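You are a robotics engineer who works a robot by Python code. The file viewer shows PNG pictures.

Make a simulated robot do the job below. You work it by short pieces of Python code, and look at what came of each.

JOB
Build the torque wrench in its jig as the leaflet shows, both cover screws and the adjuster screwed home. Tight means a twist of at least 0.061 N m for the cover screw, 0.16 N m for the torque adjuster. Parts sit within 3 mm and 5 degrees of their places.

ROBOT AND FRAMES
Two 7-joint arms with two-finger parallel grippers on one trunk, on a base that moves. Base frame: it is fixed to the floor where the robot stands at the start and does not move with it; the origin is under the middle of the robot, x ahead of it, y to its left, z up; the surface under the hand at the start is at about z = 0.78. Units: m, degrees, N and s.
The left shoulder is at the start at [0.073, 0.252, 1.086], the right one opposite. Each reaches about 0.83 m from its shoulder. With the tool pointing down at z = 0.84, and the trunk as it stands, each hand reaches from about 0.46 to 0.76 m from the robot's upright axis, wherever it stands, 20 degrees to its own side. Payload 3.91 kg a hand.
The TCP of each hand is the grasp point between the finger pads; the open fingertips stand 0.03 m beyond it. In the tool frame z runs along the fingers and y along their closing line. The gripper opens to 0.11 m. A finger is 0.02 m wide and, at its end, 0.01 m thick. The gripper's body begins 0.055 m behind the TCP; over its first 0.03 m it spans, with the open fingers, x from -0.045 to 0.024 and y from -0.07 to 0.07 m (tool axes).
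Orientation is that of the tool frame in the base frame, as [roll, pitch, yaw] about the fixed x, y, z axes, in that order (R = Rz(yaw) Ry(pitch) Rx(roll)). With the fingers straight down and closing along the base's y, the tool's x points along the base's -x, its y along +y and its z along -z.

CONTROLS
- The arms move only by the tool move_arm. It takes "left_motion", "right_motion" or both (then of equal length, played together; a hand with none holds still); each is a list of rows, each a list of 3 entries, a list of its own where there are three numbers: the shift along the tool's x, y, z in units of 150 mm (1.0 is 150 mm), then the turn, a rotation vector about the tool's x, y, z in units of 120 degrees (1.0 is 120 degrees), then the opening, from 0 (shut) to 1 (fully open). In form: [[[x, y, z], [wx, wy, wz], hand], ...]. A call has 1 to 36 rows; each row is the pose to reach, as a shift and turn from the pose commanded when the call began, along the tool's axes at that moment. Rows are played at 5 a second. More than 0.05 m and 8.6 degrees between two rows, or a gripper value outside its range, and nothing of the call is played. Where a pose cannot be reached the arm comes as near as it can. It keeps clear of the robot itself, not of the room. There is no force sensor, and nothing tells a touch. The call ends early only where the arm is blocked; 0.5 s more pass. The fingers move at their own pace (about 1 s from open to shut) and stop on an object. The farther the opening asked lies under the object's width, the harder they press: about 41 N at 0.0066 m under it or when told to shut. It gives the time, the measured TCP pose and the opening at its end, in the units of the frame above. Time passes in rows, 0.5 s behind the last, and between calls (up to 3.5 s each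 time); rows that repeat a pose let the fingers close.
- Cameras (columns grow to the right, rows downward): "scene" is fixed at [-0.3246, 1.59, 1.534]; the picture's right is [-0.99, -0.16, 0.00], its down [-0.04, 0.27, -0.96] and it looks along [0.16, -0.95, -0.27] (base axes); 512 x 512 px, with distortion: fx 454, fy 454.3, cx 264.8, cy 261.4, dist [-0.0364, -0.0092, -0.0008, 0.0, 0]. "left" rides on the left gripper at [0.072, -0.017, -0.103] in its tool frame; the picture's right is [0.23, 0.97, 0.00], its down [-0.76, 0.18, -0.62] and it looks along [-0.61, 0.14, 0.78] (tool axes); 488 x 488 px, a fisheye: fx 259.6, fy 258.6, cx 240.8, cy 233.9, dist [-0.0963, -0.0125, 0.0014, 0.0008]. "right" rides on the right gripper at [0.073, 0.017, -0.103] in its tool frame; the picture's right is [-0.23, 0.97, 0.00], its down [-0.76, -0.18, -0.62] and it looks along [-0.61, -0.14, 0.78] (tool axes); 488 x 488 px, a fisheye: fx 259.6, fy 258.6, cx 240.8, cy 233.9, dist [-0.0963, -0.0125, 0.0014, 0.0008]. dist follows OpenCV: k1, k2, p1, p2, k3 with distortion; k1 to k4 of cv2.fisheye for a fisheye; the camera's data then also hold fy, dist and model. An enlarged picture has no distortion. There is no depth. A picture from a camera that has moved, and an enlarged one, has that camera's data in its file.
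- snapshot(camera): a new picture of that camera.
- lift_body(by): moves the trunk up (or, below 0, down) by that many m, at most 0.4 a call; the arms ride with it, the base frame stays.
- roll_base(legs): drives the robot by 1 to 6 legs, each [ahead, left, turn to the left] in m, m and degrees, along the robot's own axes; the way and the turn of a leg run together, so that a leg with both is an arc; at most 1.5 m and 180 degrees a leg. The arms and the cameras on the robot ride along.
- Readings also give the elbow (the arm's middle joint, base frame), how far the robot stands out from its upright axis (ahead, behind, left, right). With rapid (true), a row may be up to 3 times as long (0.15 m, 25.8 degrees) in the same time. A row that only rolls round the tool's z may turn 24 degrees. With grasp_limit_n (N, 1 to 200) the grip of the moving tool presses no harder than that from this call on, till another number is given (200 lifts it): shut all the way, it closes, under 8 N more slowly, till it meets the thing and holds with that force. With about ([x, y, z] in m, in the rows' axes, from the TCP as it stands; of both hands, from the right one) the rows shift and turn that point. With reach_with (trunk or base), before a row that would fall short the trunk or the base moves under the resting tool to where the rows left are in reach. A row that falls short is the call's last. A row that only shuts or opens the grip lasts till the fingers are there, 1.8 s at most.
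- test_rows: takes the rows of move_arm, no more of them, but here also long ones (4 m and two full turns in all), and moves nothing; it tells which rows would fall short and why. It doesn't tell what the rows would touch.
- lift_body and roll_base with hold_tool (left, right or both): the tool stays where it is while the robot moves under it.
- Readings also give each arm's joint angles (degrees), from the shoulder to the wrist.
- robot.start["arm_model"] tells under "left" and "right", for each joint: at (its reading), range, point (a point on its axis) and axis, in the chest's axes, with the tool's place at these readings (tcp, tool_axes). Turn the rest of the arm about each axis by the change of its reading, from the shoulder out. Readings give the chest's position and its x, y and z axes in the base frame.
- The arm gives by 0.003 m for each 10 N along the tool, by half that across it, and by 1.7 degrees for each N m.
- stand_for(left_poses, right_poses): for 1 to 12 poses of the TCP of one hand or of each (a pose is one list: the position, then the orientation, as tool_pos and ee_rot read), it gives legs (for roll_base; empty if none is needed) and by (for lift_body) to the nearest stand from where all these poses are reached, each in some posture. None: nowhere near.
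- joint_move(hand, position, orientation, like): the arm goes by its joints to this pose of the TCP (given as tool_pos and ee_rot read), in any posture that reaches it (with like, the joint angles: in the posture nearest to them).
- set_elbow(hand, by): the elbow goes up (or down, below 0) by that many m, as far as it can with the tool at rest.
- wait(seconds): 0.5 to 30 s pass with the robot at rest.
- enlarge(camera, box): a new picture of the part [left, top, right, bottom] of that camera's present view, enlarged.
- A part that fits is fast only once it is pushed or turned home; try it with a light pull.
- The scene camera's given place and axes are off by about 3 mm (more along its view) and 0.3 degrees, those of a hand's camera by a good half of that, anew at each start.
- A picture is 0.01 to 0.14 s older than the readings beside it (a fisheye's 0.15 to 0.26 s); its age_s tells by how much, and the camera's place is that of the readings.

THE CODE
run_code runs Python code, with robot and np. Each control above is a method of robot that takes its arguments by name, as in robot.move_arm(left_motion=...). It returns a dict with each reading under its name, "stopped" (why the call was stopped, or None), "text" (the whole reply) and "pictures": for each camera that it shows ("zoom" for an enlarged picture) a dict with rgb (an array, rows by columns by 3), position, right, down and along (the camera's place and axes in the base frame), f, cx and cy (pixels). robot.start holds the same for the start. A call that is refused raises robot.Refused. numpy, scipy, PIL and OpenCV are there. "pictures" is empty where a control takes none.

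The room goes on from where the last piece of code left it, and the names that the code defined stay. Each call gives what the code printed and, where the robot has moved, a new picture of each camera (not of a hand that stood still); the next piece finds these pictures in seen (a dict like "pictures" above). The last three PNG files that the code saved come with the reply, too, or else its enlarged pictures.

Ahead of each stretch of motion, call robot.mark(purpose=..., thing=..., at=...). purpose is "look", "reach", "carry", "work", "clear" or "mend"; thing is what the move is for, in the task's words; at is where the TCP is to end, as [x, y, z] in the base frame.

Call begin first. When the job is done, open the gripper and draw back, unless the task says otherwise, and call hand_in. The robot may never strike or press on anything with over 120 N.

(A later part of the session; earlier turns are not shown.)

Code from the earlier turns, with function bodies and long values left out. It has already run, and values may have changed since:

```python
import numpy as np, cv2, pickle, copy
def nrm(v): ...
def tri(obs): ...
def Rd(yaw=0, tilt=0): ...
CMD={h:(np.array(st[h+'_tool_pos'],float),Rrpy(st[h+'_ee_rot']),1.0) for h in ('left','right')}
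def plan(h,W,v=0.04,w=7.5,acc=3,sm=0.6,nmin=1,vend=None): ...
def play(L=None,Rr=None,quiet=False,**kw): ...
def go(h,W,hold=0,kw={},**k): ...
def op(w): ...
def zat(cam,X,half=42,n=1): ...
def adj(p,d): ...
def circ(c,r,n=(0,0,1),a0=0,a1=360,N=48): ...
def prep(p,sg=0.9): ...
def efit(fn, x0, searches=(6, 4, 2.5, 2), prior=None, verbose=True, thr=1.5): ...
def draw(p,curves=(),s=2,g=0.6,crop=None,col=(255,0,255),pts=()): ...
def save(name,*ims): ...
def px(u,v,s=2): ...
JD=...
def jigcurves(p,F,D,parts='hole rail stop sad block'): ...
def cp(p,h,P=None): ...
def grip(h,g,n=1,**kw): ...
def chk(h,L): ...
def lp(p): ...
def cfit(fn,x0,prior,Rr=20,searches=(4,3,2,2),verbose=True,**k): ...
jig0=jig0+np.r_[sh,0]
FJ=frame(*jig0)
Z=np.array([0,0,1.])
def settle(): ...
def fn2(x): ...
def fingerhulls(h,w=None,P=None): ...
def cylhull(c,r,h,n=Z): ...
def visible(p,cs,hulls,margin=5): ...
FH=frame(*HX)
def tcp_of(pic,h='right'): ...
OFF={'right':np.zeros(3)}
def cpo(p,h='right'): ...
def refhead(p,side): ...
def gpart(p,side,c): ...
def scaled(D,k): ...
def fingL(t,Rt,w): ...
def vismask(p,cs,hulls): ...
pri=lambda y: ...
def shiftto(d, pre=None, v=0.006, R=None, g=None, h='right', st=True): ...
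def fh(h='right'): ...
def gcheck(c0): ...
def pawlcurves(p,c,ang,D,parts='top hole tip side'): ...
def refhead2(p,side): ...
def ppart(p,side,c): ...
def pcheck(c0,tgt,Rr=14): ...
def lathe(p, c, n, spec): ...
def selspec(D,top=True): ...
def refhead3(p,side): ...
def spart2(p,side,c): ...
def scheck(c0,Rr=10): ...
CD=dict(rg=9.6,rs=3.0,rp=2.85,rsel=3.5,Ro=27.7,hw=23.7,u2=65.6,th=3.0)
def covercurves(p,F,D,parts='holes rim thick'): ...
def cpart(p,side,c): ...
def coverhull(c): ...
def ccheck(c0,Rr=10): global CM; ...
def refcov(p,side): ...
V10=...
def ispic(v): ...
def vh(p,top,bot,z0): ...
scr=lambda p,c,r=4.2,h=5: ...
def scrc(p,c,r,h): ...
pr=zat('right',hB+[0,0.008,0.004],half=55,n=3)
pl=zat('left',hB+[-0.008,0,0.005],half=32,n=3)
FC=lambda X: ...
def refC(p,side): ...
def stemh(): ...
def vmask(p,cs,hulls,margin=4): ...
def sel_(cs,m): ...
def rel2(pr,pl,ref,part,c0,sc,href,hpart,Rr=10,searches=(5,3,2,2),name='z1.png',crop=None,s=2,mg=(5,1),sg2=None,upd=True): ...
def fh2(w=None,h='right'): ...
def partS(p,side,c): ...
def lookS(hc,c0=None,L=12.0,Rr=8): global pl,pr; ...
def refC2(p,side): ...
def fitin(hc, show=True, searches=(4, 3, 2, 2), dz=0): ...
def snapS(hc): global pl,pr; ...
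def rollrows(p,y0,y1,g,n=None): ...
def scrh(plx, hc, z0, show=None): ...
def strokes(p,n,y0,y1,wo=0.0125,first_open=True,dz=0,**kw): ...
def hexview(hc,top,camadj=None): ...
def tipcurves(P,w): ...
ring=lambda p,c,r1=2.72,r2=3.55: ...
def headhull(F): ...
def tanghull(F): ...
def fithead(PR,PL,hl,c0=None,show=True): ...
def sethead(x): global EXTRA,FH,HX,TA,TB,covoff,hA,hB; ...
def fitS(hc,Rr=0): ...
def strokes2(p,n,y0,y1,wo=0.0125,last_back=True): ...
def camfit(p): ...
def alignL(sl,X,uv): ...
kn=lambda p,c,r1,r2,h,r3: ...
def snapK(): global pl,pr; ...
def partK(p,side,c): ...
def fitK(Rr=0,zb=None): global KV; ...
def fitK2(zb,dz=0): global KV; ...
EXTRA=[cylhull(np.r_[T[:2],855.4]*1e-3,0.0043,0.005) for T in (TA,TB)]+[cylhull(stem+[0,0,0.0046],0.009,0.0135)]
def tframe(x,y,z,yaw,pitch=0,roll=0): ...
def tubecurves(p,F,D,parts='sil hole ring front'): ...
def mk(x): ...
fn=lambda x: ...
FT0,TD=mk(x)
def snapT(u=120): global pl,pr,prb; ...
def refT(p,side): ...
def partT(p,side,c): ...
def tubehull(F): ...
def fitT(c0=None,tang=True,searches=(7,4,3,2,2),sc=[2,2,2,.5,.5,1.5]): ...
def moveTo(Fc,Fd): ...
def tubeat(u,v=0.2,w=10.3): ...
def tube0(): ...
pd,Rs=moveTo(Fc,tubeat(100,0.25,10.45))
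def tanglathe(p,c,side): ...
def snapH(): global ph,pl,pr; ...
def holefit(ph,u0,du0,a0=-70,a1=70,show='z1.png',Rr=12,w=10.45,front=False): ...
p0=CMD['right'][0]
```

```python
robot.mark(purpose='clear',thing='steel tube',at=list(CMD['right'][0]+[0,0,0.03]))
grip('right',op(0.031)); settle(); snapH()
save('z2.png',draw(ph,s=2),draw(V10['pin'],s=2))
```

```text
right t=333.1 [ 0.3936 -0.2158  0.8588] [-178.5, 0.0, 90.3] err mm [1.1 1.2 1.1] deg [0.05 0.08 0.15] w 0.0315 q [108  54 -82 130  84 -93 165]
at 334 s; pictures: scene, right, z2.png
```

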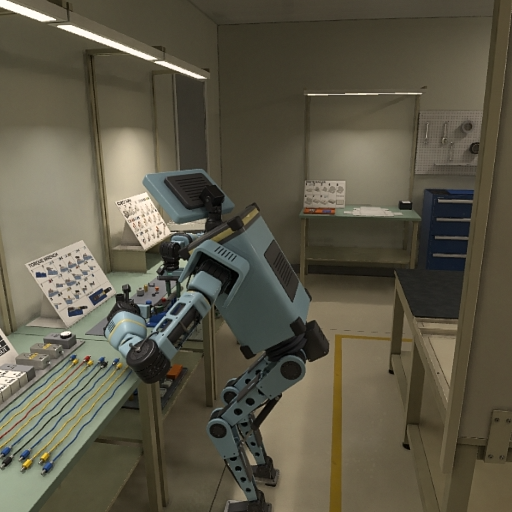

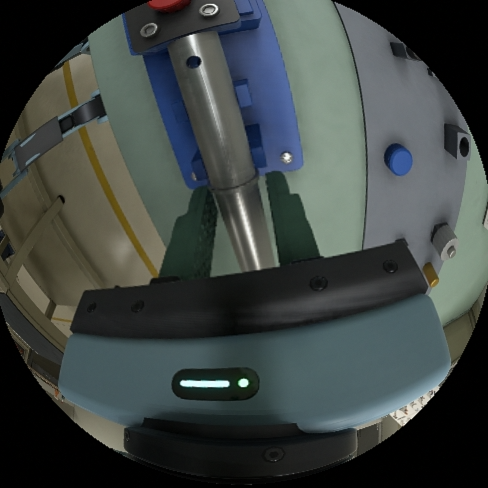

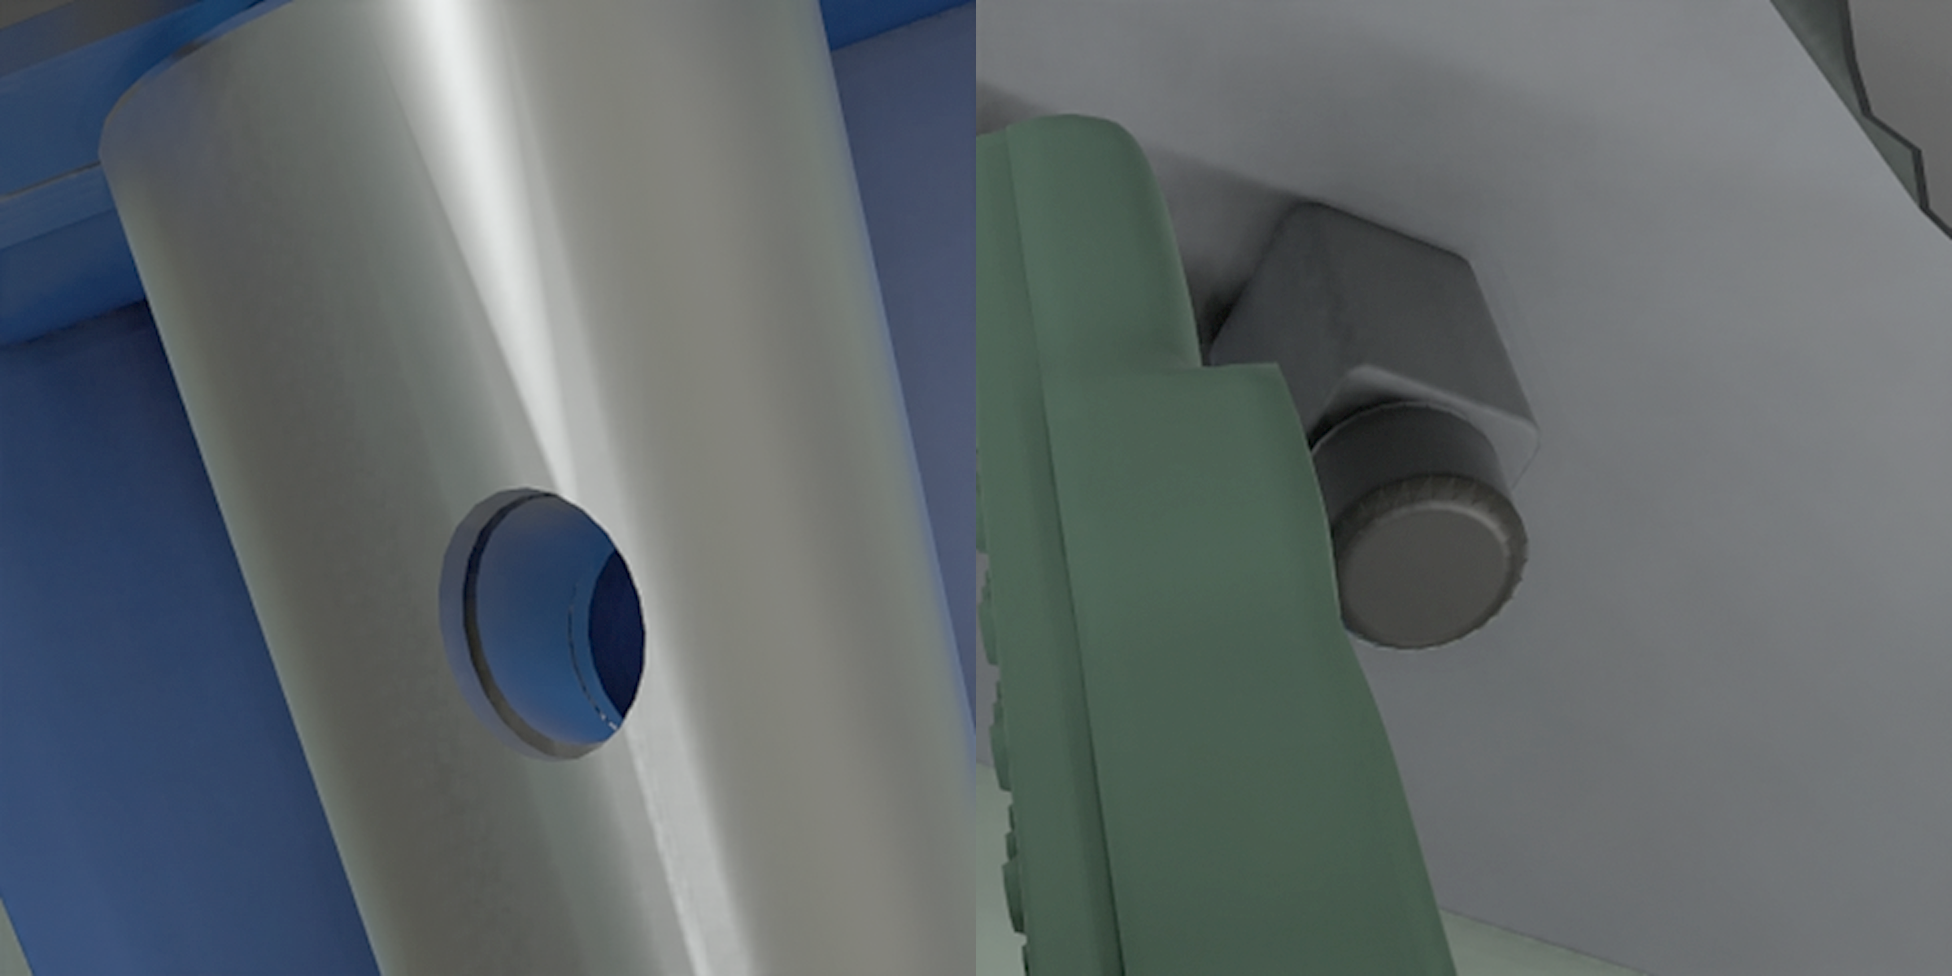

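```python
xx,a=holefit(ph,68.4,0.35,200,380,Rr=30,show='z3.png')
OFF['right']=np.array([-0.1,1.7,-2.8])*1e-3
p0=CMD['right'][0]; Rp=Rd(90); tgt=np.array([0.5385,-0.1255,0.858])
robot.mark(purpose='reach',thing='pivot pin',at=list(tgt))
W=[(p0+[0,0,0.024],Rs,op(0.032),0.02),(p0+[0.012,0,0.045],Rd(-80),op(0.03),0.04),(np.array([0.47,-0.18,0.915]),Rd(0),op(0.026),0.045),(np.array([0.533,-0.129,0.893]),Rd(82),op(0.022),0.045),(tgt,Rp,op(0.022),0.02)]
L=plan('right',W,sm=0.4,w=8); chk('right',L); play(None,L); settle()
s1=cp(zat('right',[0.5385,-0.1255,0.812],half=28,n=3),'right'); sl=lp(zat('left',[0.5385,-0.1255,0.815],half=24,n=3))
save('z1.png',draw(s1,lathe(s1,[538.5,-125.5,816],Z,[('full',0,5)]),s=2),draw(sl,s=2))
```

```text
shifts [array([-9.,  0.])]
fit [68.34  0.1   0.73  0.08 -0.36  3.27  8.88] 
 sd [0.02 0.04 0.22 0.05 0.08 0.06 0.13] medres 0.07
right t=339.6 [ 0.5385 -0.1257  0.8565] [179.8, -0.2, -90.0] err mm [ 0.  -0.2 -1.5] deg [-0.2  0.2 -0. ] w 0.023 q [113  29 -85  93  83 -91 -26]
at 340 s; pictures: scene, right, z3.png, z1.png
```

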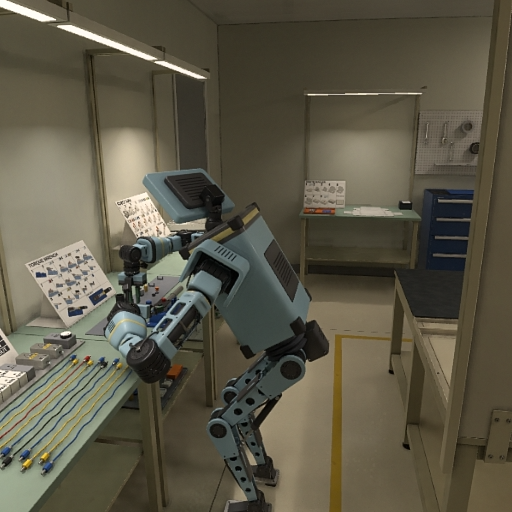

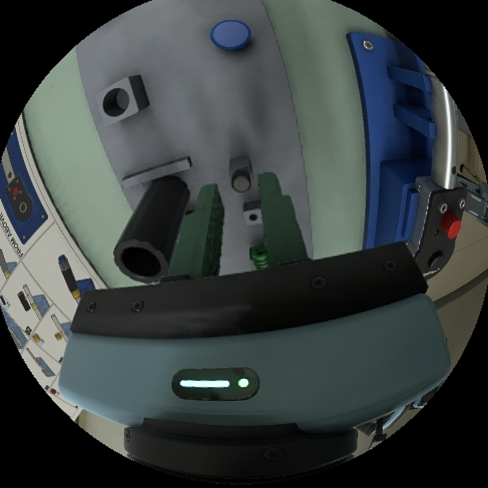

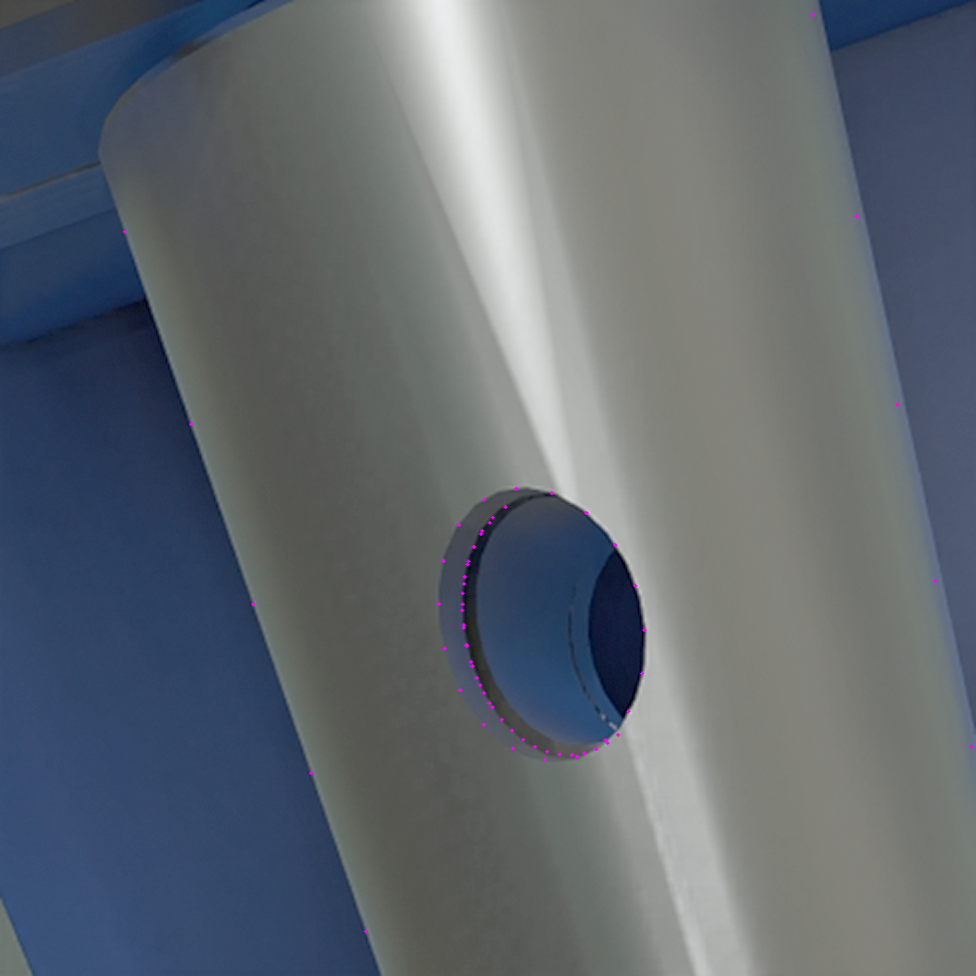

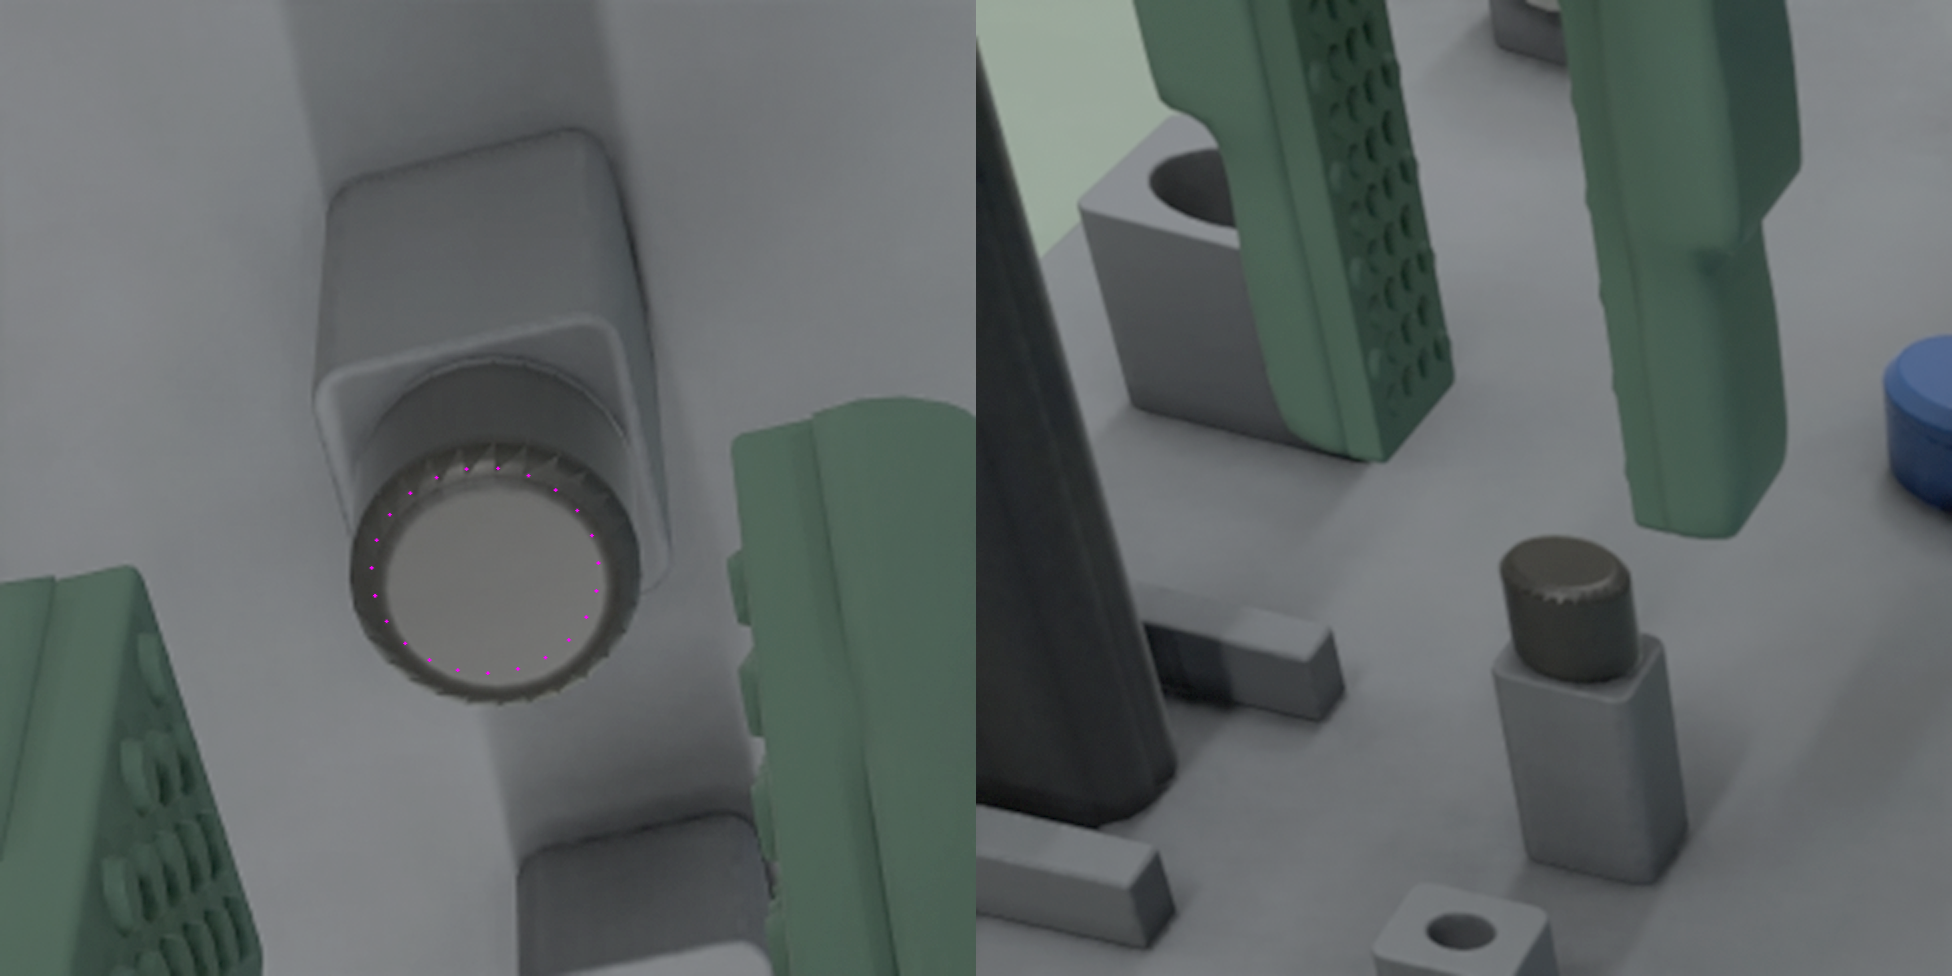

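```python
P=CMD['right']; w=0.0225
sh=alignL(sl,P[0]+P[1]@[-0.01,-(w/2+0.0005),0.03],px(1383-976,462))
K,e=tri([(s1,px(496,586)),(sh,px(1565-976,562))]); print(K*1000,e)
prep(s1); prep(sh)
def pinh(p,c,r1,r2,h,side): 
    return lathe(p,c,Z,[('full',1.3,r2,32),('near',h,r2,50)]) if side=='right' else lathe(p,c,Z,[('far',0.3,r1+0.4,50),('near',h,r2,60),('sil',2,r2,h-1)])
x=efit(lambda x:[(s1,pinh(s1,x[:3],5,x[3],x[4],'right')),(sh,pinh(sh,x[:3],5,x[3],x[4],'left'))],np.r_[K*1000,6.4,9.5],searches=(5,3,2)); cP=x
save('z1.png',draw(s1,pinh(s1,x[:3],5,x[3],x[4],'right'),s=2),draw(sh,tipcurves(P,w)+pinh(sh,x[:3],5,x[3],x[4],'left'),s=4,crop=(x[:3]*1e-3+[0,0,0.005],120)))
```

```text
[ 538.006  -125.1471  816.7853] [0.0725 0.0725]
fit [ 538.09 -124.98  817.      6.28    9.73] 
 sd [0.05 0.04 0.06 0.04 0.13] medres 0.34
at 340 s; pictures: z1.png
```

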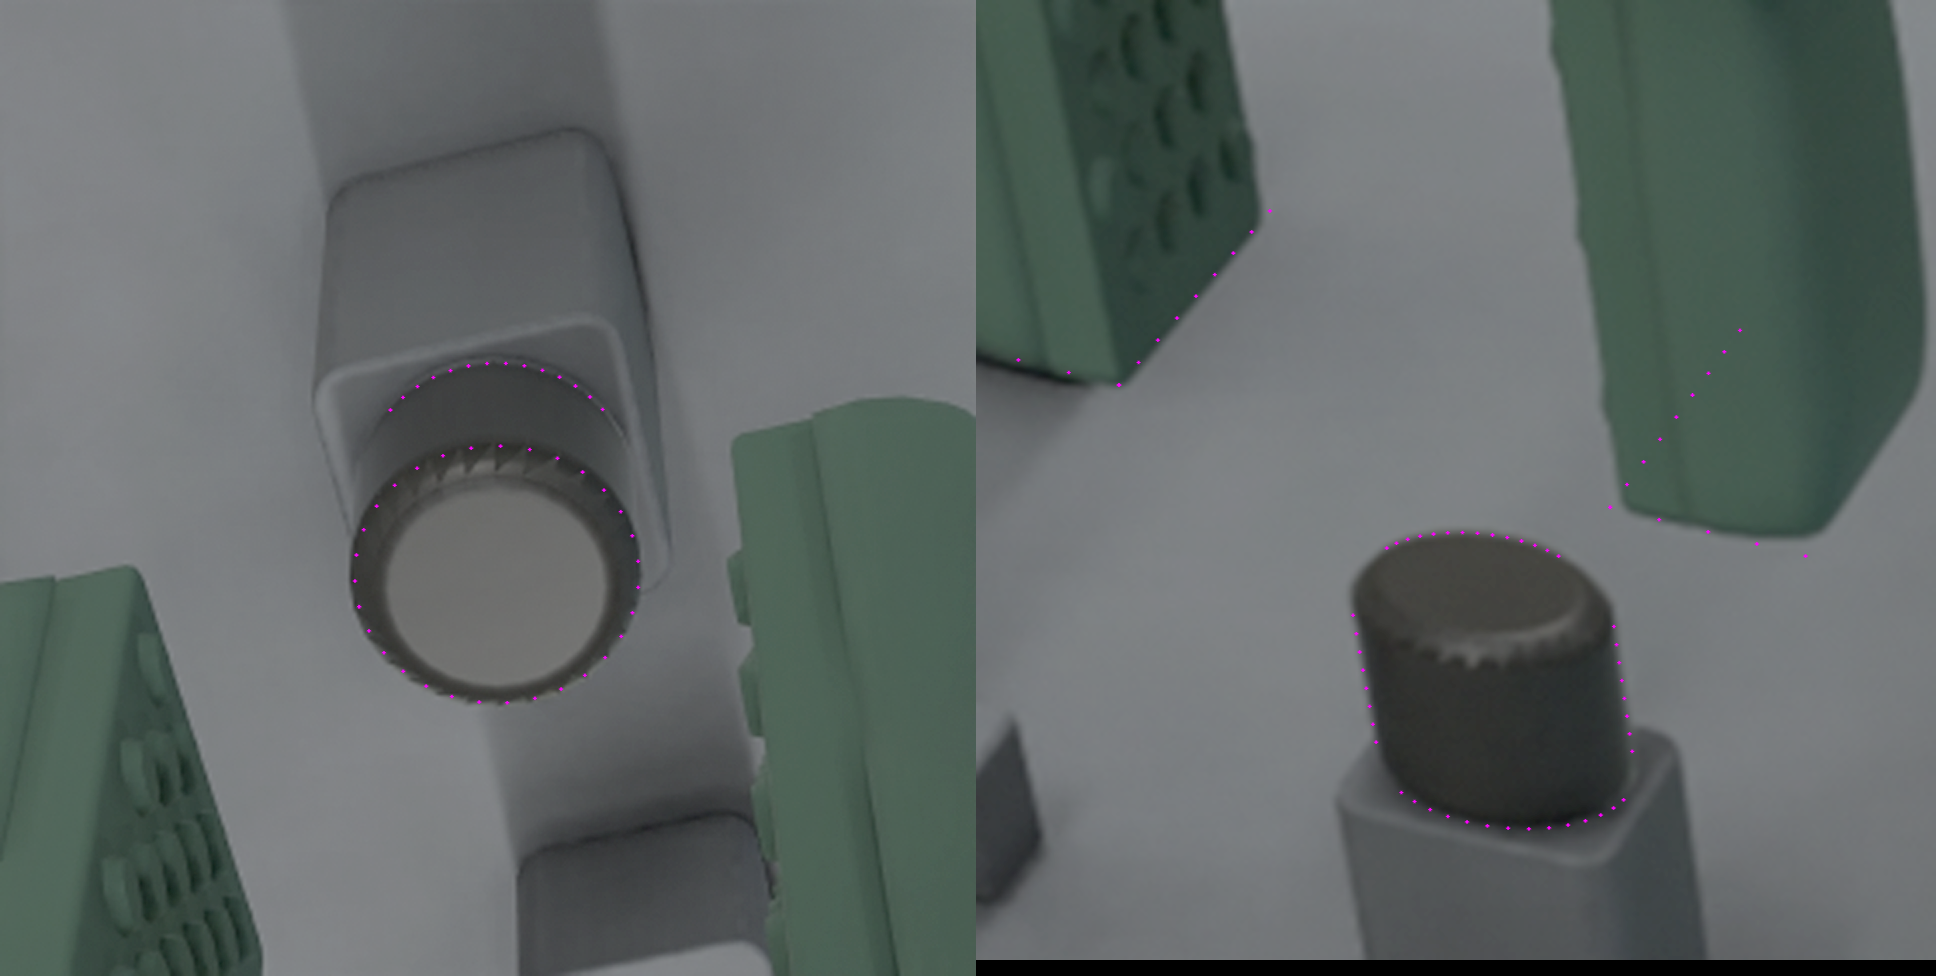

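```python
tgt=np.array([0.5380,-0.1250,0.8395])
go('right',[(np.r_[tgt[:2],0.849],Rp,op(0.02),0.012),(tgt,Rp,op(0.018),0.008)],sm=0.3)
grip('right',0,grasp_limit_n=40)
hp=FJ([82.6,0.3,22.4]); p0=CMD['right'][0]; Rs=Rd(90); t2=np.r_[hp[:2]-OFF['right'][:2],0.911]
robot.mark(purpose='carry',thing='pivot pin',at=list(t2))
W=[(p0+[0,0,0.030],Rp,0,0.014),(p0+[-0.006,0,0.060],Rp,0,0.03),(np.r_[0.47,-0.131,0.926],Rs,0,0.04),(t2+[0.006,0,0.012],Rs,0,0.035),(t2,Rs,0,0.012)]
L=plan('right',W,sm=0.4); chk('right',L); play(None,L); settle()
def snapP():
    global pr,pl
    pr=zat('right',hp+[0,-0.003,0.008],half=52,n=3); pl=zat('left',hp+[0,0,0.010],half=32,n=4)
snapP()
PS=dict(r=6.28,h=9.7,rs=2.9,L=22.)
def partP(p,side,c):
    n=nrm([np.radians(c[4]),np.radians(c[5]),1]); d=PS['h']+c[3]; dv=min(d,PS['vis'])
    if side=='right':
        cs=lathe(p,c[:3],n,[('full',1.3,PS['r'],32),('near',PS['h'],PS['r'],50)])
        if dv>=d: cs+=lathe(p,c[:3],n,[('near',d-1.2,PS['rs'],60)])
        if dv>PS['h']+12: cs+=lathe(p,c[:3],n,[('sil',PS['h']+9,PS['rs'],dv-2)])
    else:
        cs=lathe(p,c[:3],n,[('far',0.3,5.4,40),('near',PS['h'],PS['r'],50)])
        if dv>PS['h']+8: cs+=lathe(p,c[:3],n,[('sil',PS['h']+3,PS['rs'],dv-2)])
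        if dv>=d: cs+=lathe(p,c[:3],n,[('near',d,PS['rs']-1.0,60)])
    return cs
PS['vis']=99
FT=tframe(*(FJ([67.4,0.3,10.2])*1000),jig0[3],0,0.7)
def refP(p,side):
    cs=jigcurves(p,FJ,JD,'sad')+tubecurves(p,FT,TD,'sil hole'+(' front' if side=='right' else ''))
    return cs
c0=np.r_[(CMD['right'][0]+OFF['right'])*1000+[0,0,-22.5],22,0,0]
a=cpo(pr); l=lp(pl)
save('z1.png',draw(a,refP(a,'right')+partP(a,'right',c0)),draw(l,refP(l,'left')+partP(l,'left',c0)))
```

```text
right t=341.4 [ 0.5383 -0.1262  0.8393] [179.8, -0.2, -90.1] err mm [ 0.3 -1.2 -0.2] deg [-0.2  0.2 -0.1] w 0.0188 q [111  29 -86  93  82 -90 -26]
right t=341.9 [ 0.5383 -0.1262  0.8392] [179.8, -0.2, -90.1] err mm [ 0.3 -1.2 -0.3] deg [-0.2  0.2 -0.1] w 0.0113 q [111  29 -86  93  82 -90 -26]
right t=344.6 [ 0.3913 -0.1344  0.9109] [179.8, -0.2, -90.1] err mm [-0.2  0.3 -0.1] deg [-0.2  0.2 -0.1] w 0.0113 q [116  39 -82 127  91 -96  -2]
at 345 s; pictures: scene, right, z1.png
```

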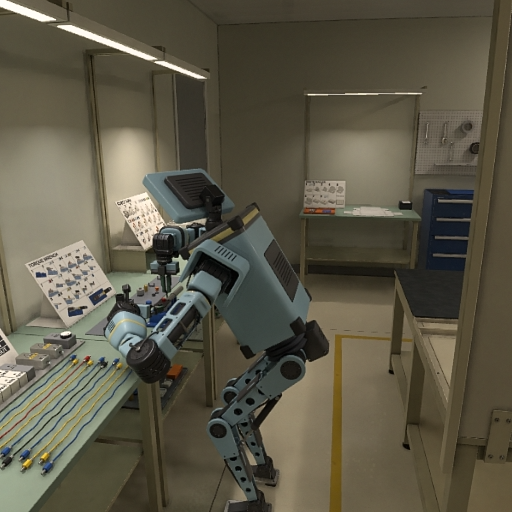

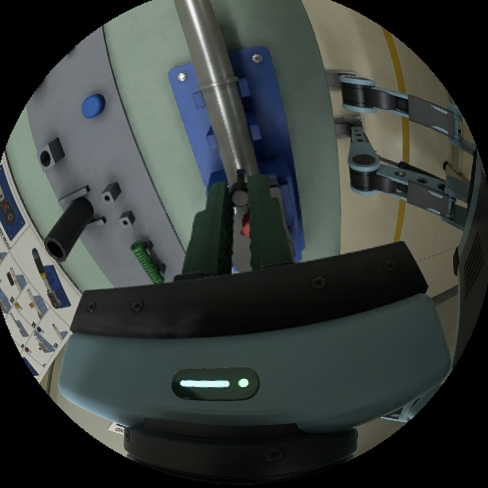

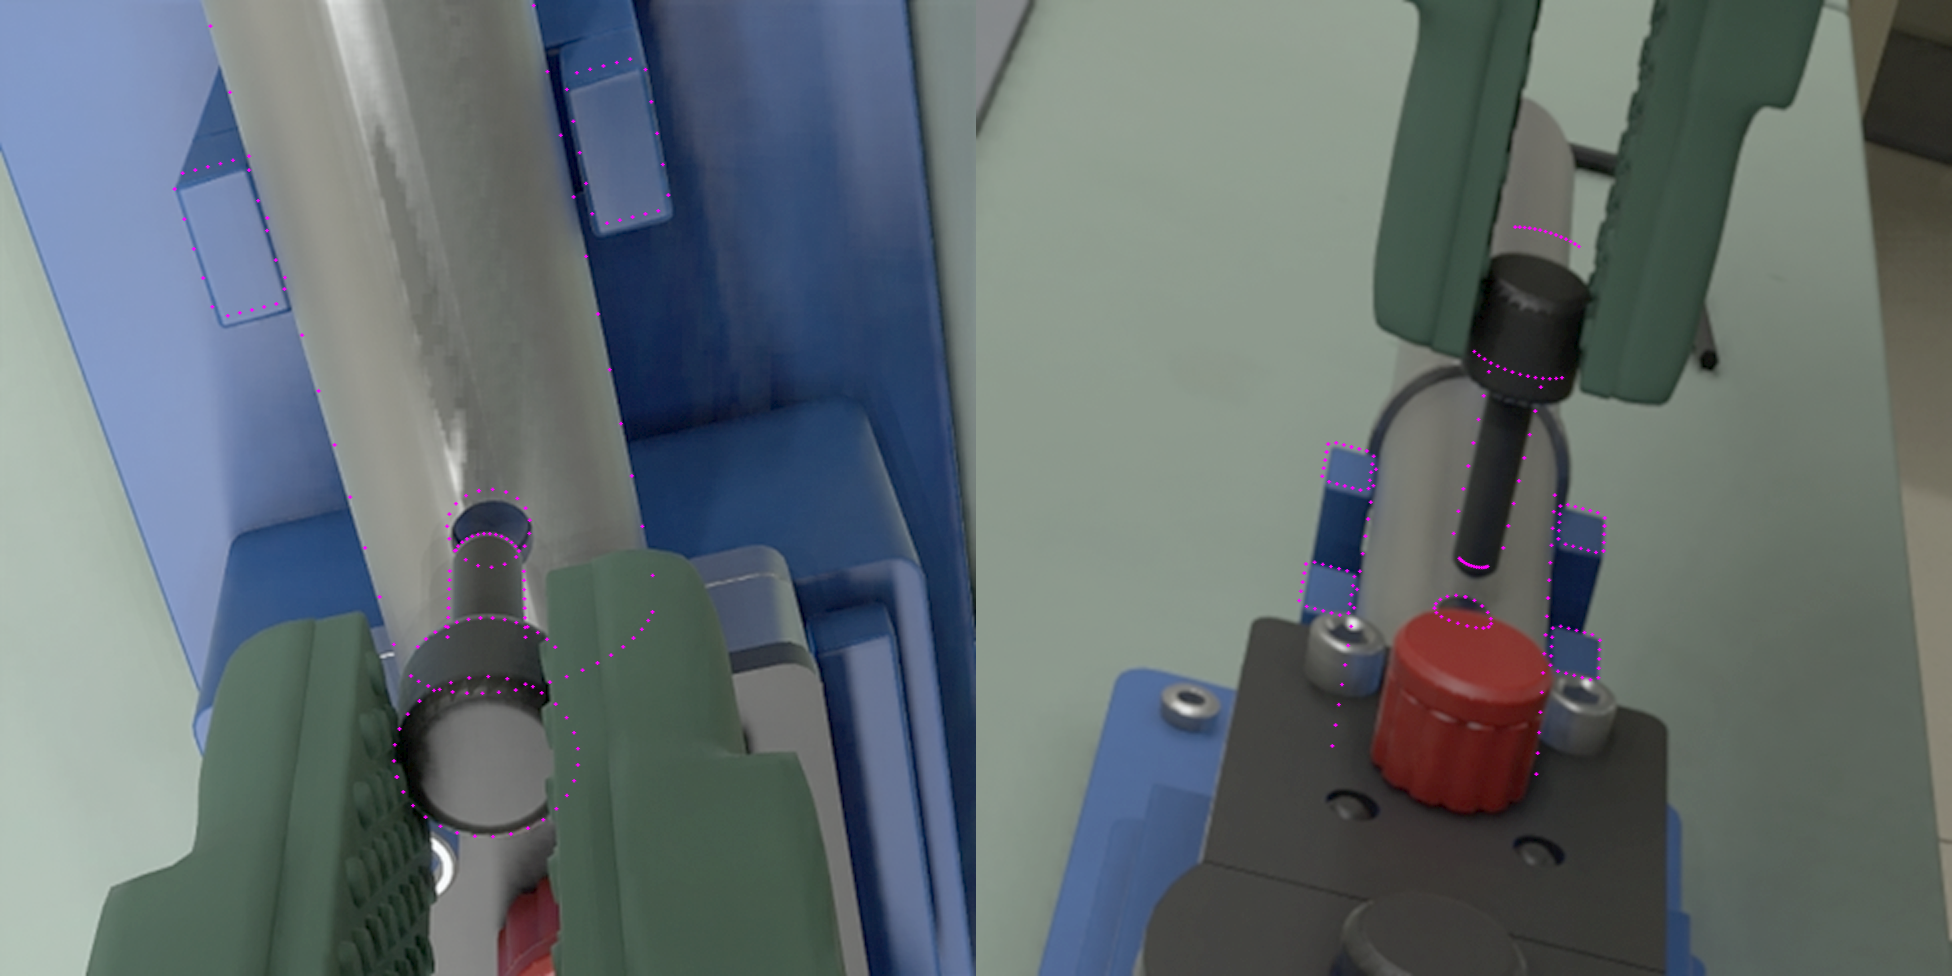

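```python
def fitP(c0,off0=None,searches=(7,5,3,2,2),sL=1.0):
    if off0 is not None: OFF['right']=np.array(off0)*1e-3
    a0=cpo(pr); l0=lp(pl); a0['_g']=prep(pr); l0['_g']=prep(pl)
    x0=np.r_[c0,HP0,np.zeros(6),0.1,0.5,-3.5,-0.08,-0.02,-0.02]
    PS['vis']=c0[2]-848.3 if c0[2]-PS['h']-c0[3]<848.5 else 99
    def cur(p,side,x):
        F=tframe(*(FJ([x[6],x[7],10.2])*1000),jig0[3],0,0.7)
        return [jigcurves(p,FJ,JD,'sad'),tubecurves(p,F,TD,'sil hole'),partP(p,side,x[:6])]+([covercurves(p,FC,CD,'holes rim')[4:]] if side=='left' else [])
    ph_=[cylhull(np.array(c0[:3])*1e-3,0.0063,0.0097),cylhull(np.array(c0[:3])*1e-3,0.003,min(PS['h']+c0[3],PS['vis'])*1e-3)]
    M={}
    for p,side in ((a0,'right'),(l0,'left')):
        cs=cur(p,side,x0); hd=headhull(FH)+EXTRA if side=='left' else []
        M[side]=[vmask(p,cs[0],hd+fh2()+(tubehull(FT) if side=='right' else []),2),vmask(p,cs[1],hd+fh2()+ph_,2),vmask(p,cs[2],fh2()+(EXTRA if side=='left' else []),1)]+([vmask(p,cs[3],EXTRA+fh2(),3)] if side=='left' else [])
    def fn(x): return [(p,sum([sel_(c,m) for c,m in zip(cur(p,side,x),M[side])],[])) for p,side in ((adj(a0,x[8:14]),'right'),(adj(l0,x[14:]),'left'))]
    sg=np.r_[2,2,2,sL,1.2,1.2,.7,.5,1.5,1.5,1.5,.1,.1,.1,.7,.7,1.5,.07,.07,.07]
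    x=efit(fn,x0,searches=searches,prior=lambda y:(y-x0)/sg,verbose=False)
    t,Rt=tcp_of(adj(a0,x[8:14])); OFF['right']=t-CMD['right'][0]
    n=nrm([np.radians(x[4]),np.radians(x[5]),1]); tip=x[:3]-n*(PS['h']+x[3]); hc=FJ([x[6]+15.2,x[7]-0.14,22.1])*1000
    o=fn(x); cc=hc*1e-3+[0,0,0.006]; save('z1.png',draw(*o[0],s=3,crop=(cc,160)),draw(*o[1],s=3,crop=(cc+[0,0,0.005],160)))
    print('pin',x[:6].round(2),'tube u,v',x[6:8].round(2),'tip-hole',(tip-hc).round(2),'head over tube',(x[2]-PS['h']-hc[2]).round(2))
    print('tcp-cmd',(OFF['right']*1000).round(2),'in tool',(Rt.T@(x[:3]*1e-3-t)*1000).round(2),'adjL',x[14:].round(2))
    return x,tip-hc
HP0=np.array([67.4,0.3])
off0=np.array([-0.1,2.1,-4.1]); c0=np.r_[CMD['right'][0]*1000+off0+[0,0,-22.8],20.3,0,0]
xp,dp=fitP(c0,off0)
```

```text
pin [ 391.45 -133.48  884.17   21.22   -0.1     0.85] tube u,v [67.49  0.38] tip-hole [ 0.13 -0.84  5.14] head over tube 26.36
tcp-cmd [ 0.1   1.08 -3.9 ] in tool [-0.16  0.17 22.92] adjL [ 0.32  0.32 -4.62 -0.2  -0.06 -0.04]
at 345 s; pictures: z1.png
```

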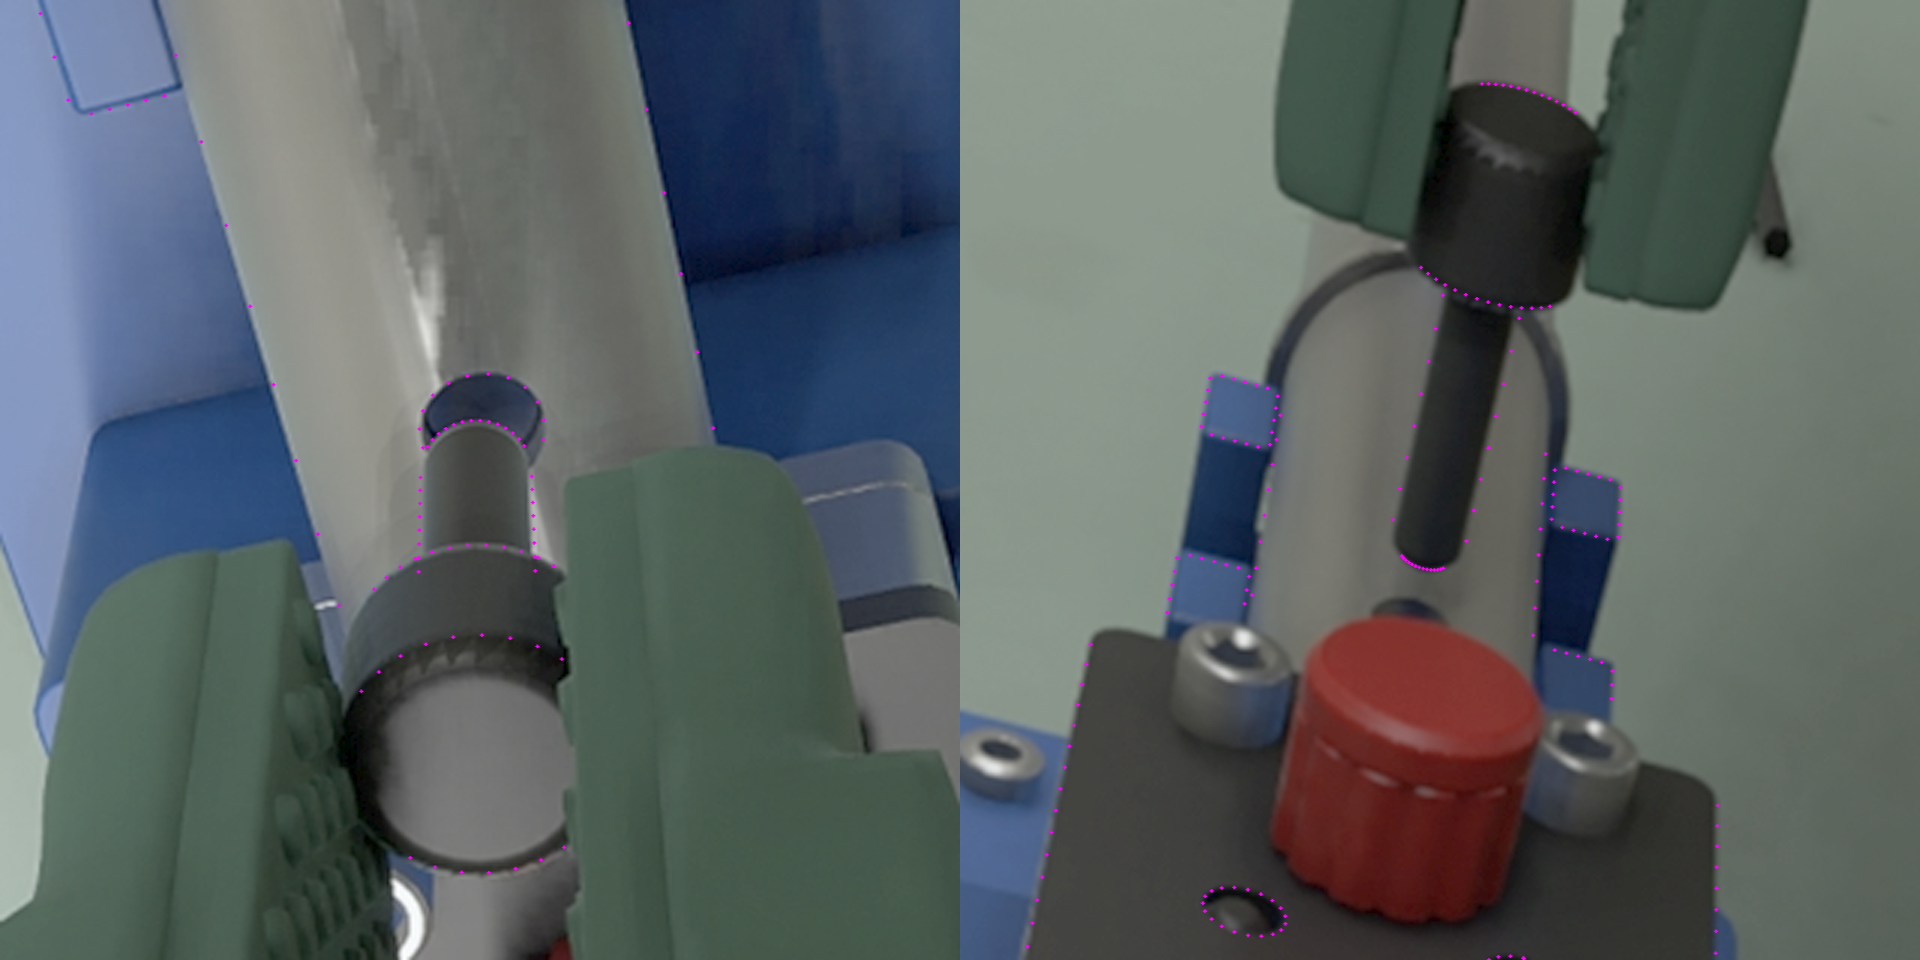

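```python
PS['rs']=2.65
xp,dp=fitP(xp[:6],searches=(3,2,2)); HP0=xp[6:8].copy(); LP_=xp[3]
shiftto([-dp[0],-dp[1]*0.9,-(dp[2]-1.3)],pre=2.5,v=0.004)
snapP(); c0=np.r_[(CMD['right'][0]+OFF['right'])*1000+[0,0.15,-22.9],LP_,xp[4:6]]
xp,dp=fitP(c0,sL=0.2)
```

```text
pin [ 391.54 -133.42  884.16   21.44    0.15    1.31] tube u,v [67.48  0.4 ] tip-hole [ 0.06 -1.04  4.92] head over tube 26.34
tcp-cmd [ 0.16  1.05 -3.86] in tool [-0.25  0.13 22.98] adjL [ 0.33  0.33 -4.67 -0.2  -0.06 -0.03]
right t=346.0 [ 0.3921 -0.1336  0.9079] [179.8, -0.2, -90.1] err mm [0.6 0.2 0.5] deg [-0.2  0.2 -0.1] w 0.0113 q [116  39 -82 127  90 -96  -2]
pin [ 391.56 -132.29  880.03   21.43    0.08    1.55] tube u,v [67.47  0.39] tip-hole [ 0.13 -0.04  0.8 ] head over tube 22.22
tcp-cmd [ 0.19  1.04 -4.1 ] in tool [-0.47  0.09 23.25] adjL [ 0.29  0.42 -4.58 -0.21 -0.05 -0.03]
at 347 s; pictures: scene, right, z1.png
```

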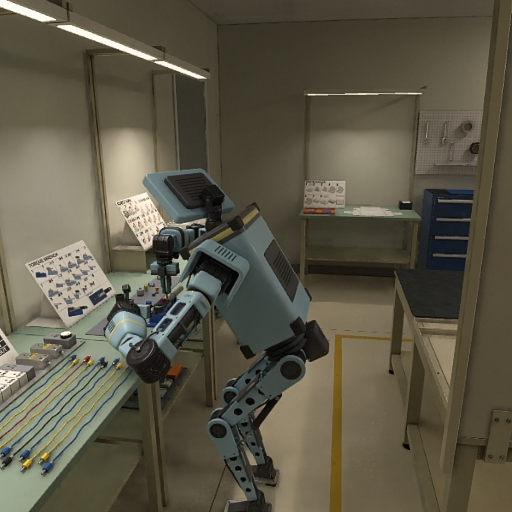

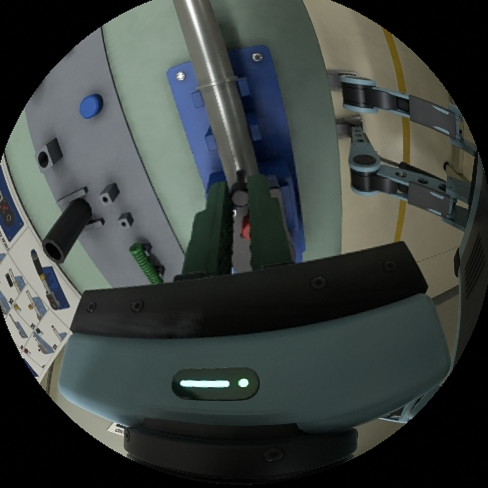

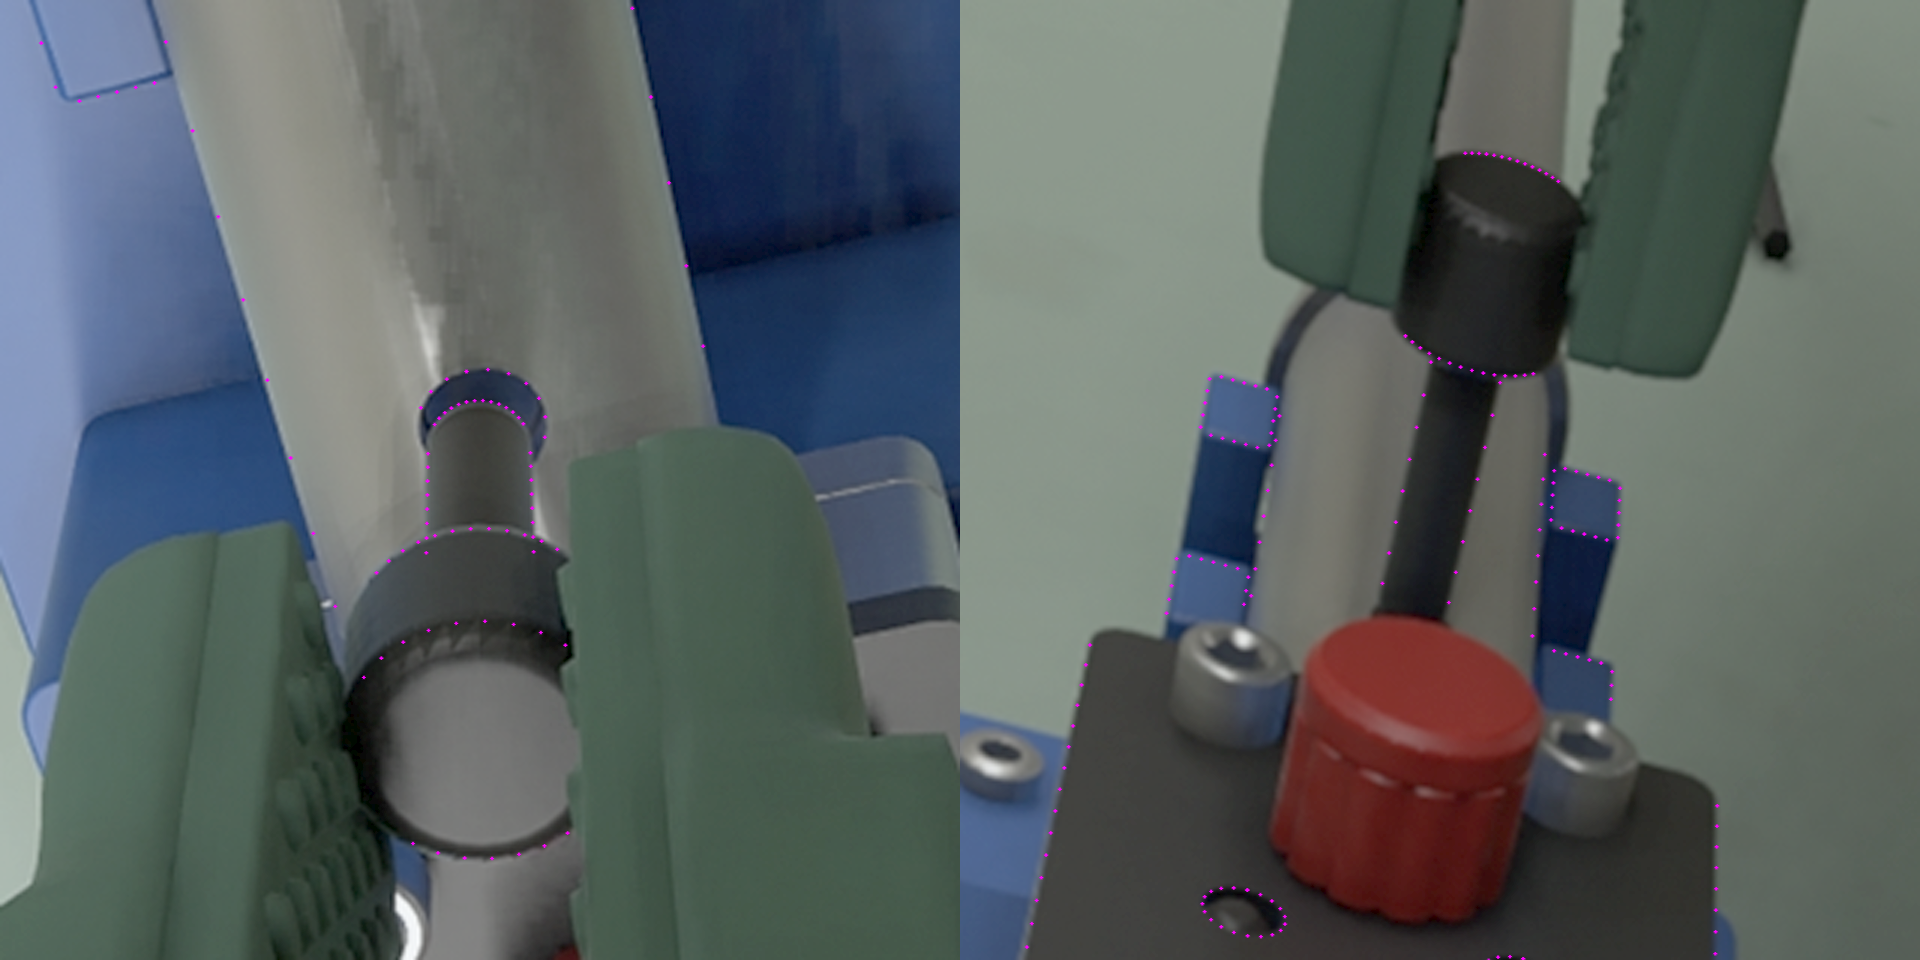

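```python
robot.mark(purpose='work',thing='pivot pin',at=list(CMD['right'][0]+[0,0,-0.023]))
def pin0(dz=0): return np.r_[(CMD['right'][0]+OFF['right'])*1000+[0.1,0.35,-23.1+dz],LP_,0.1,1.3]
shiftto([-0.1,0.1,-8.0],v=0.003)
snapP(); xp,dp=fitP(pin0(),sL=0.05)
if OFF['right'][2]<-0.0028:
    shiftto([0,-0.1,-11.0],v=0.003)
    snapP(); xp,dp=fitP(pin0(),sL=0.05)
```

```text
right t=347.8 [ 0.3904 -0.1351  0.9005] [179.8, -0.2, -90.1] err mm [-1.  -1.4  1.1] deg [-0.2  0.2 -0.1] w 0.0112 q [115  39 -83 127  89 -96  -2]
pin [ 391.1  -132.2   873.25   21.44   -0.23    3.52] tube u,v [67.45  0.34] tip-hole [-0.11 -1.04 -5.94] head over tube 15.43
tcp-cmd [-0.47  0.66 -2.83] in tool [-0.82 -0.2  23.3 ] adjL [ 0.14  0.7  -4.62 -0.17 -0.03 -0.02]
right t=349.6 [ 0.3913 -0.1334  0.8909] [179.9, -0.1, -90.1] err mm [-0.1  0.4  2.5] deg [-0.1  0.1 -0.1] w 0.0113 q [114  39 -83 127  88 -95  -2]
pin [ 391.51 -131.99  865.21   21.44    0.73    0.84] tube u,v [67.48 -0.2 ] tip-hole [  0.32   0.66 -14.03] head over tube 7.4
tcp-cmd [ 0.04  1.39 -0.88] in tool [-0.4  -0.1  22.29] adjL [ 0.34  0.81 -4.57 -0.14 -0.02 -0.02]
at 350 s; pictures: scene, right, z1.png
```

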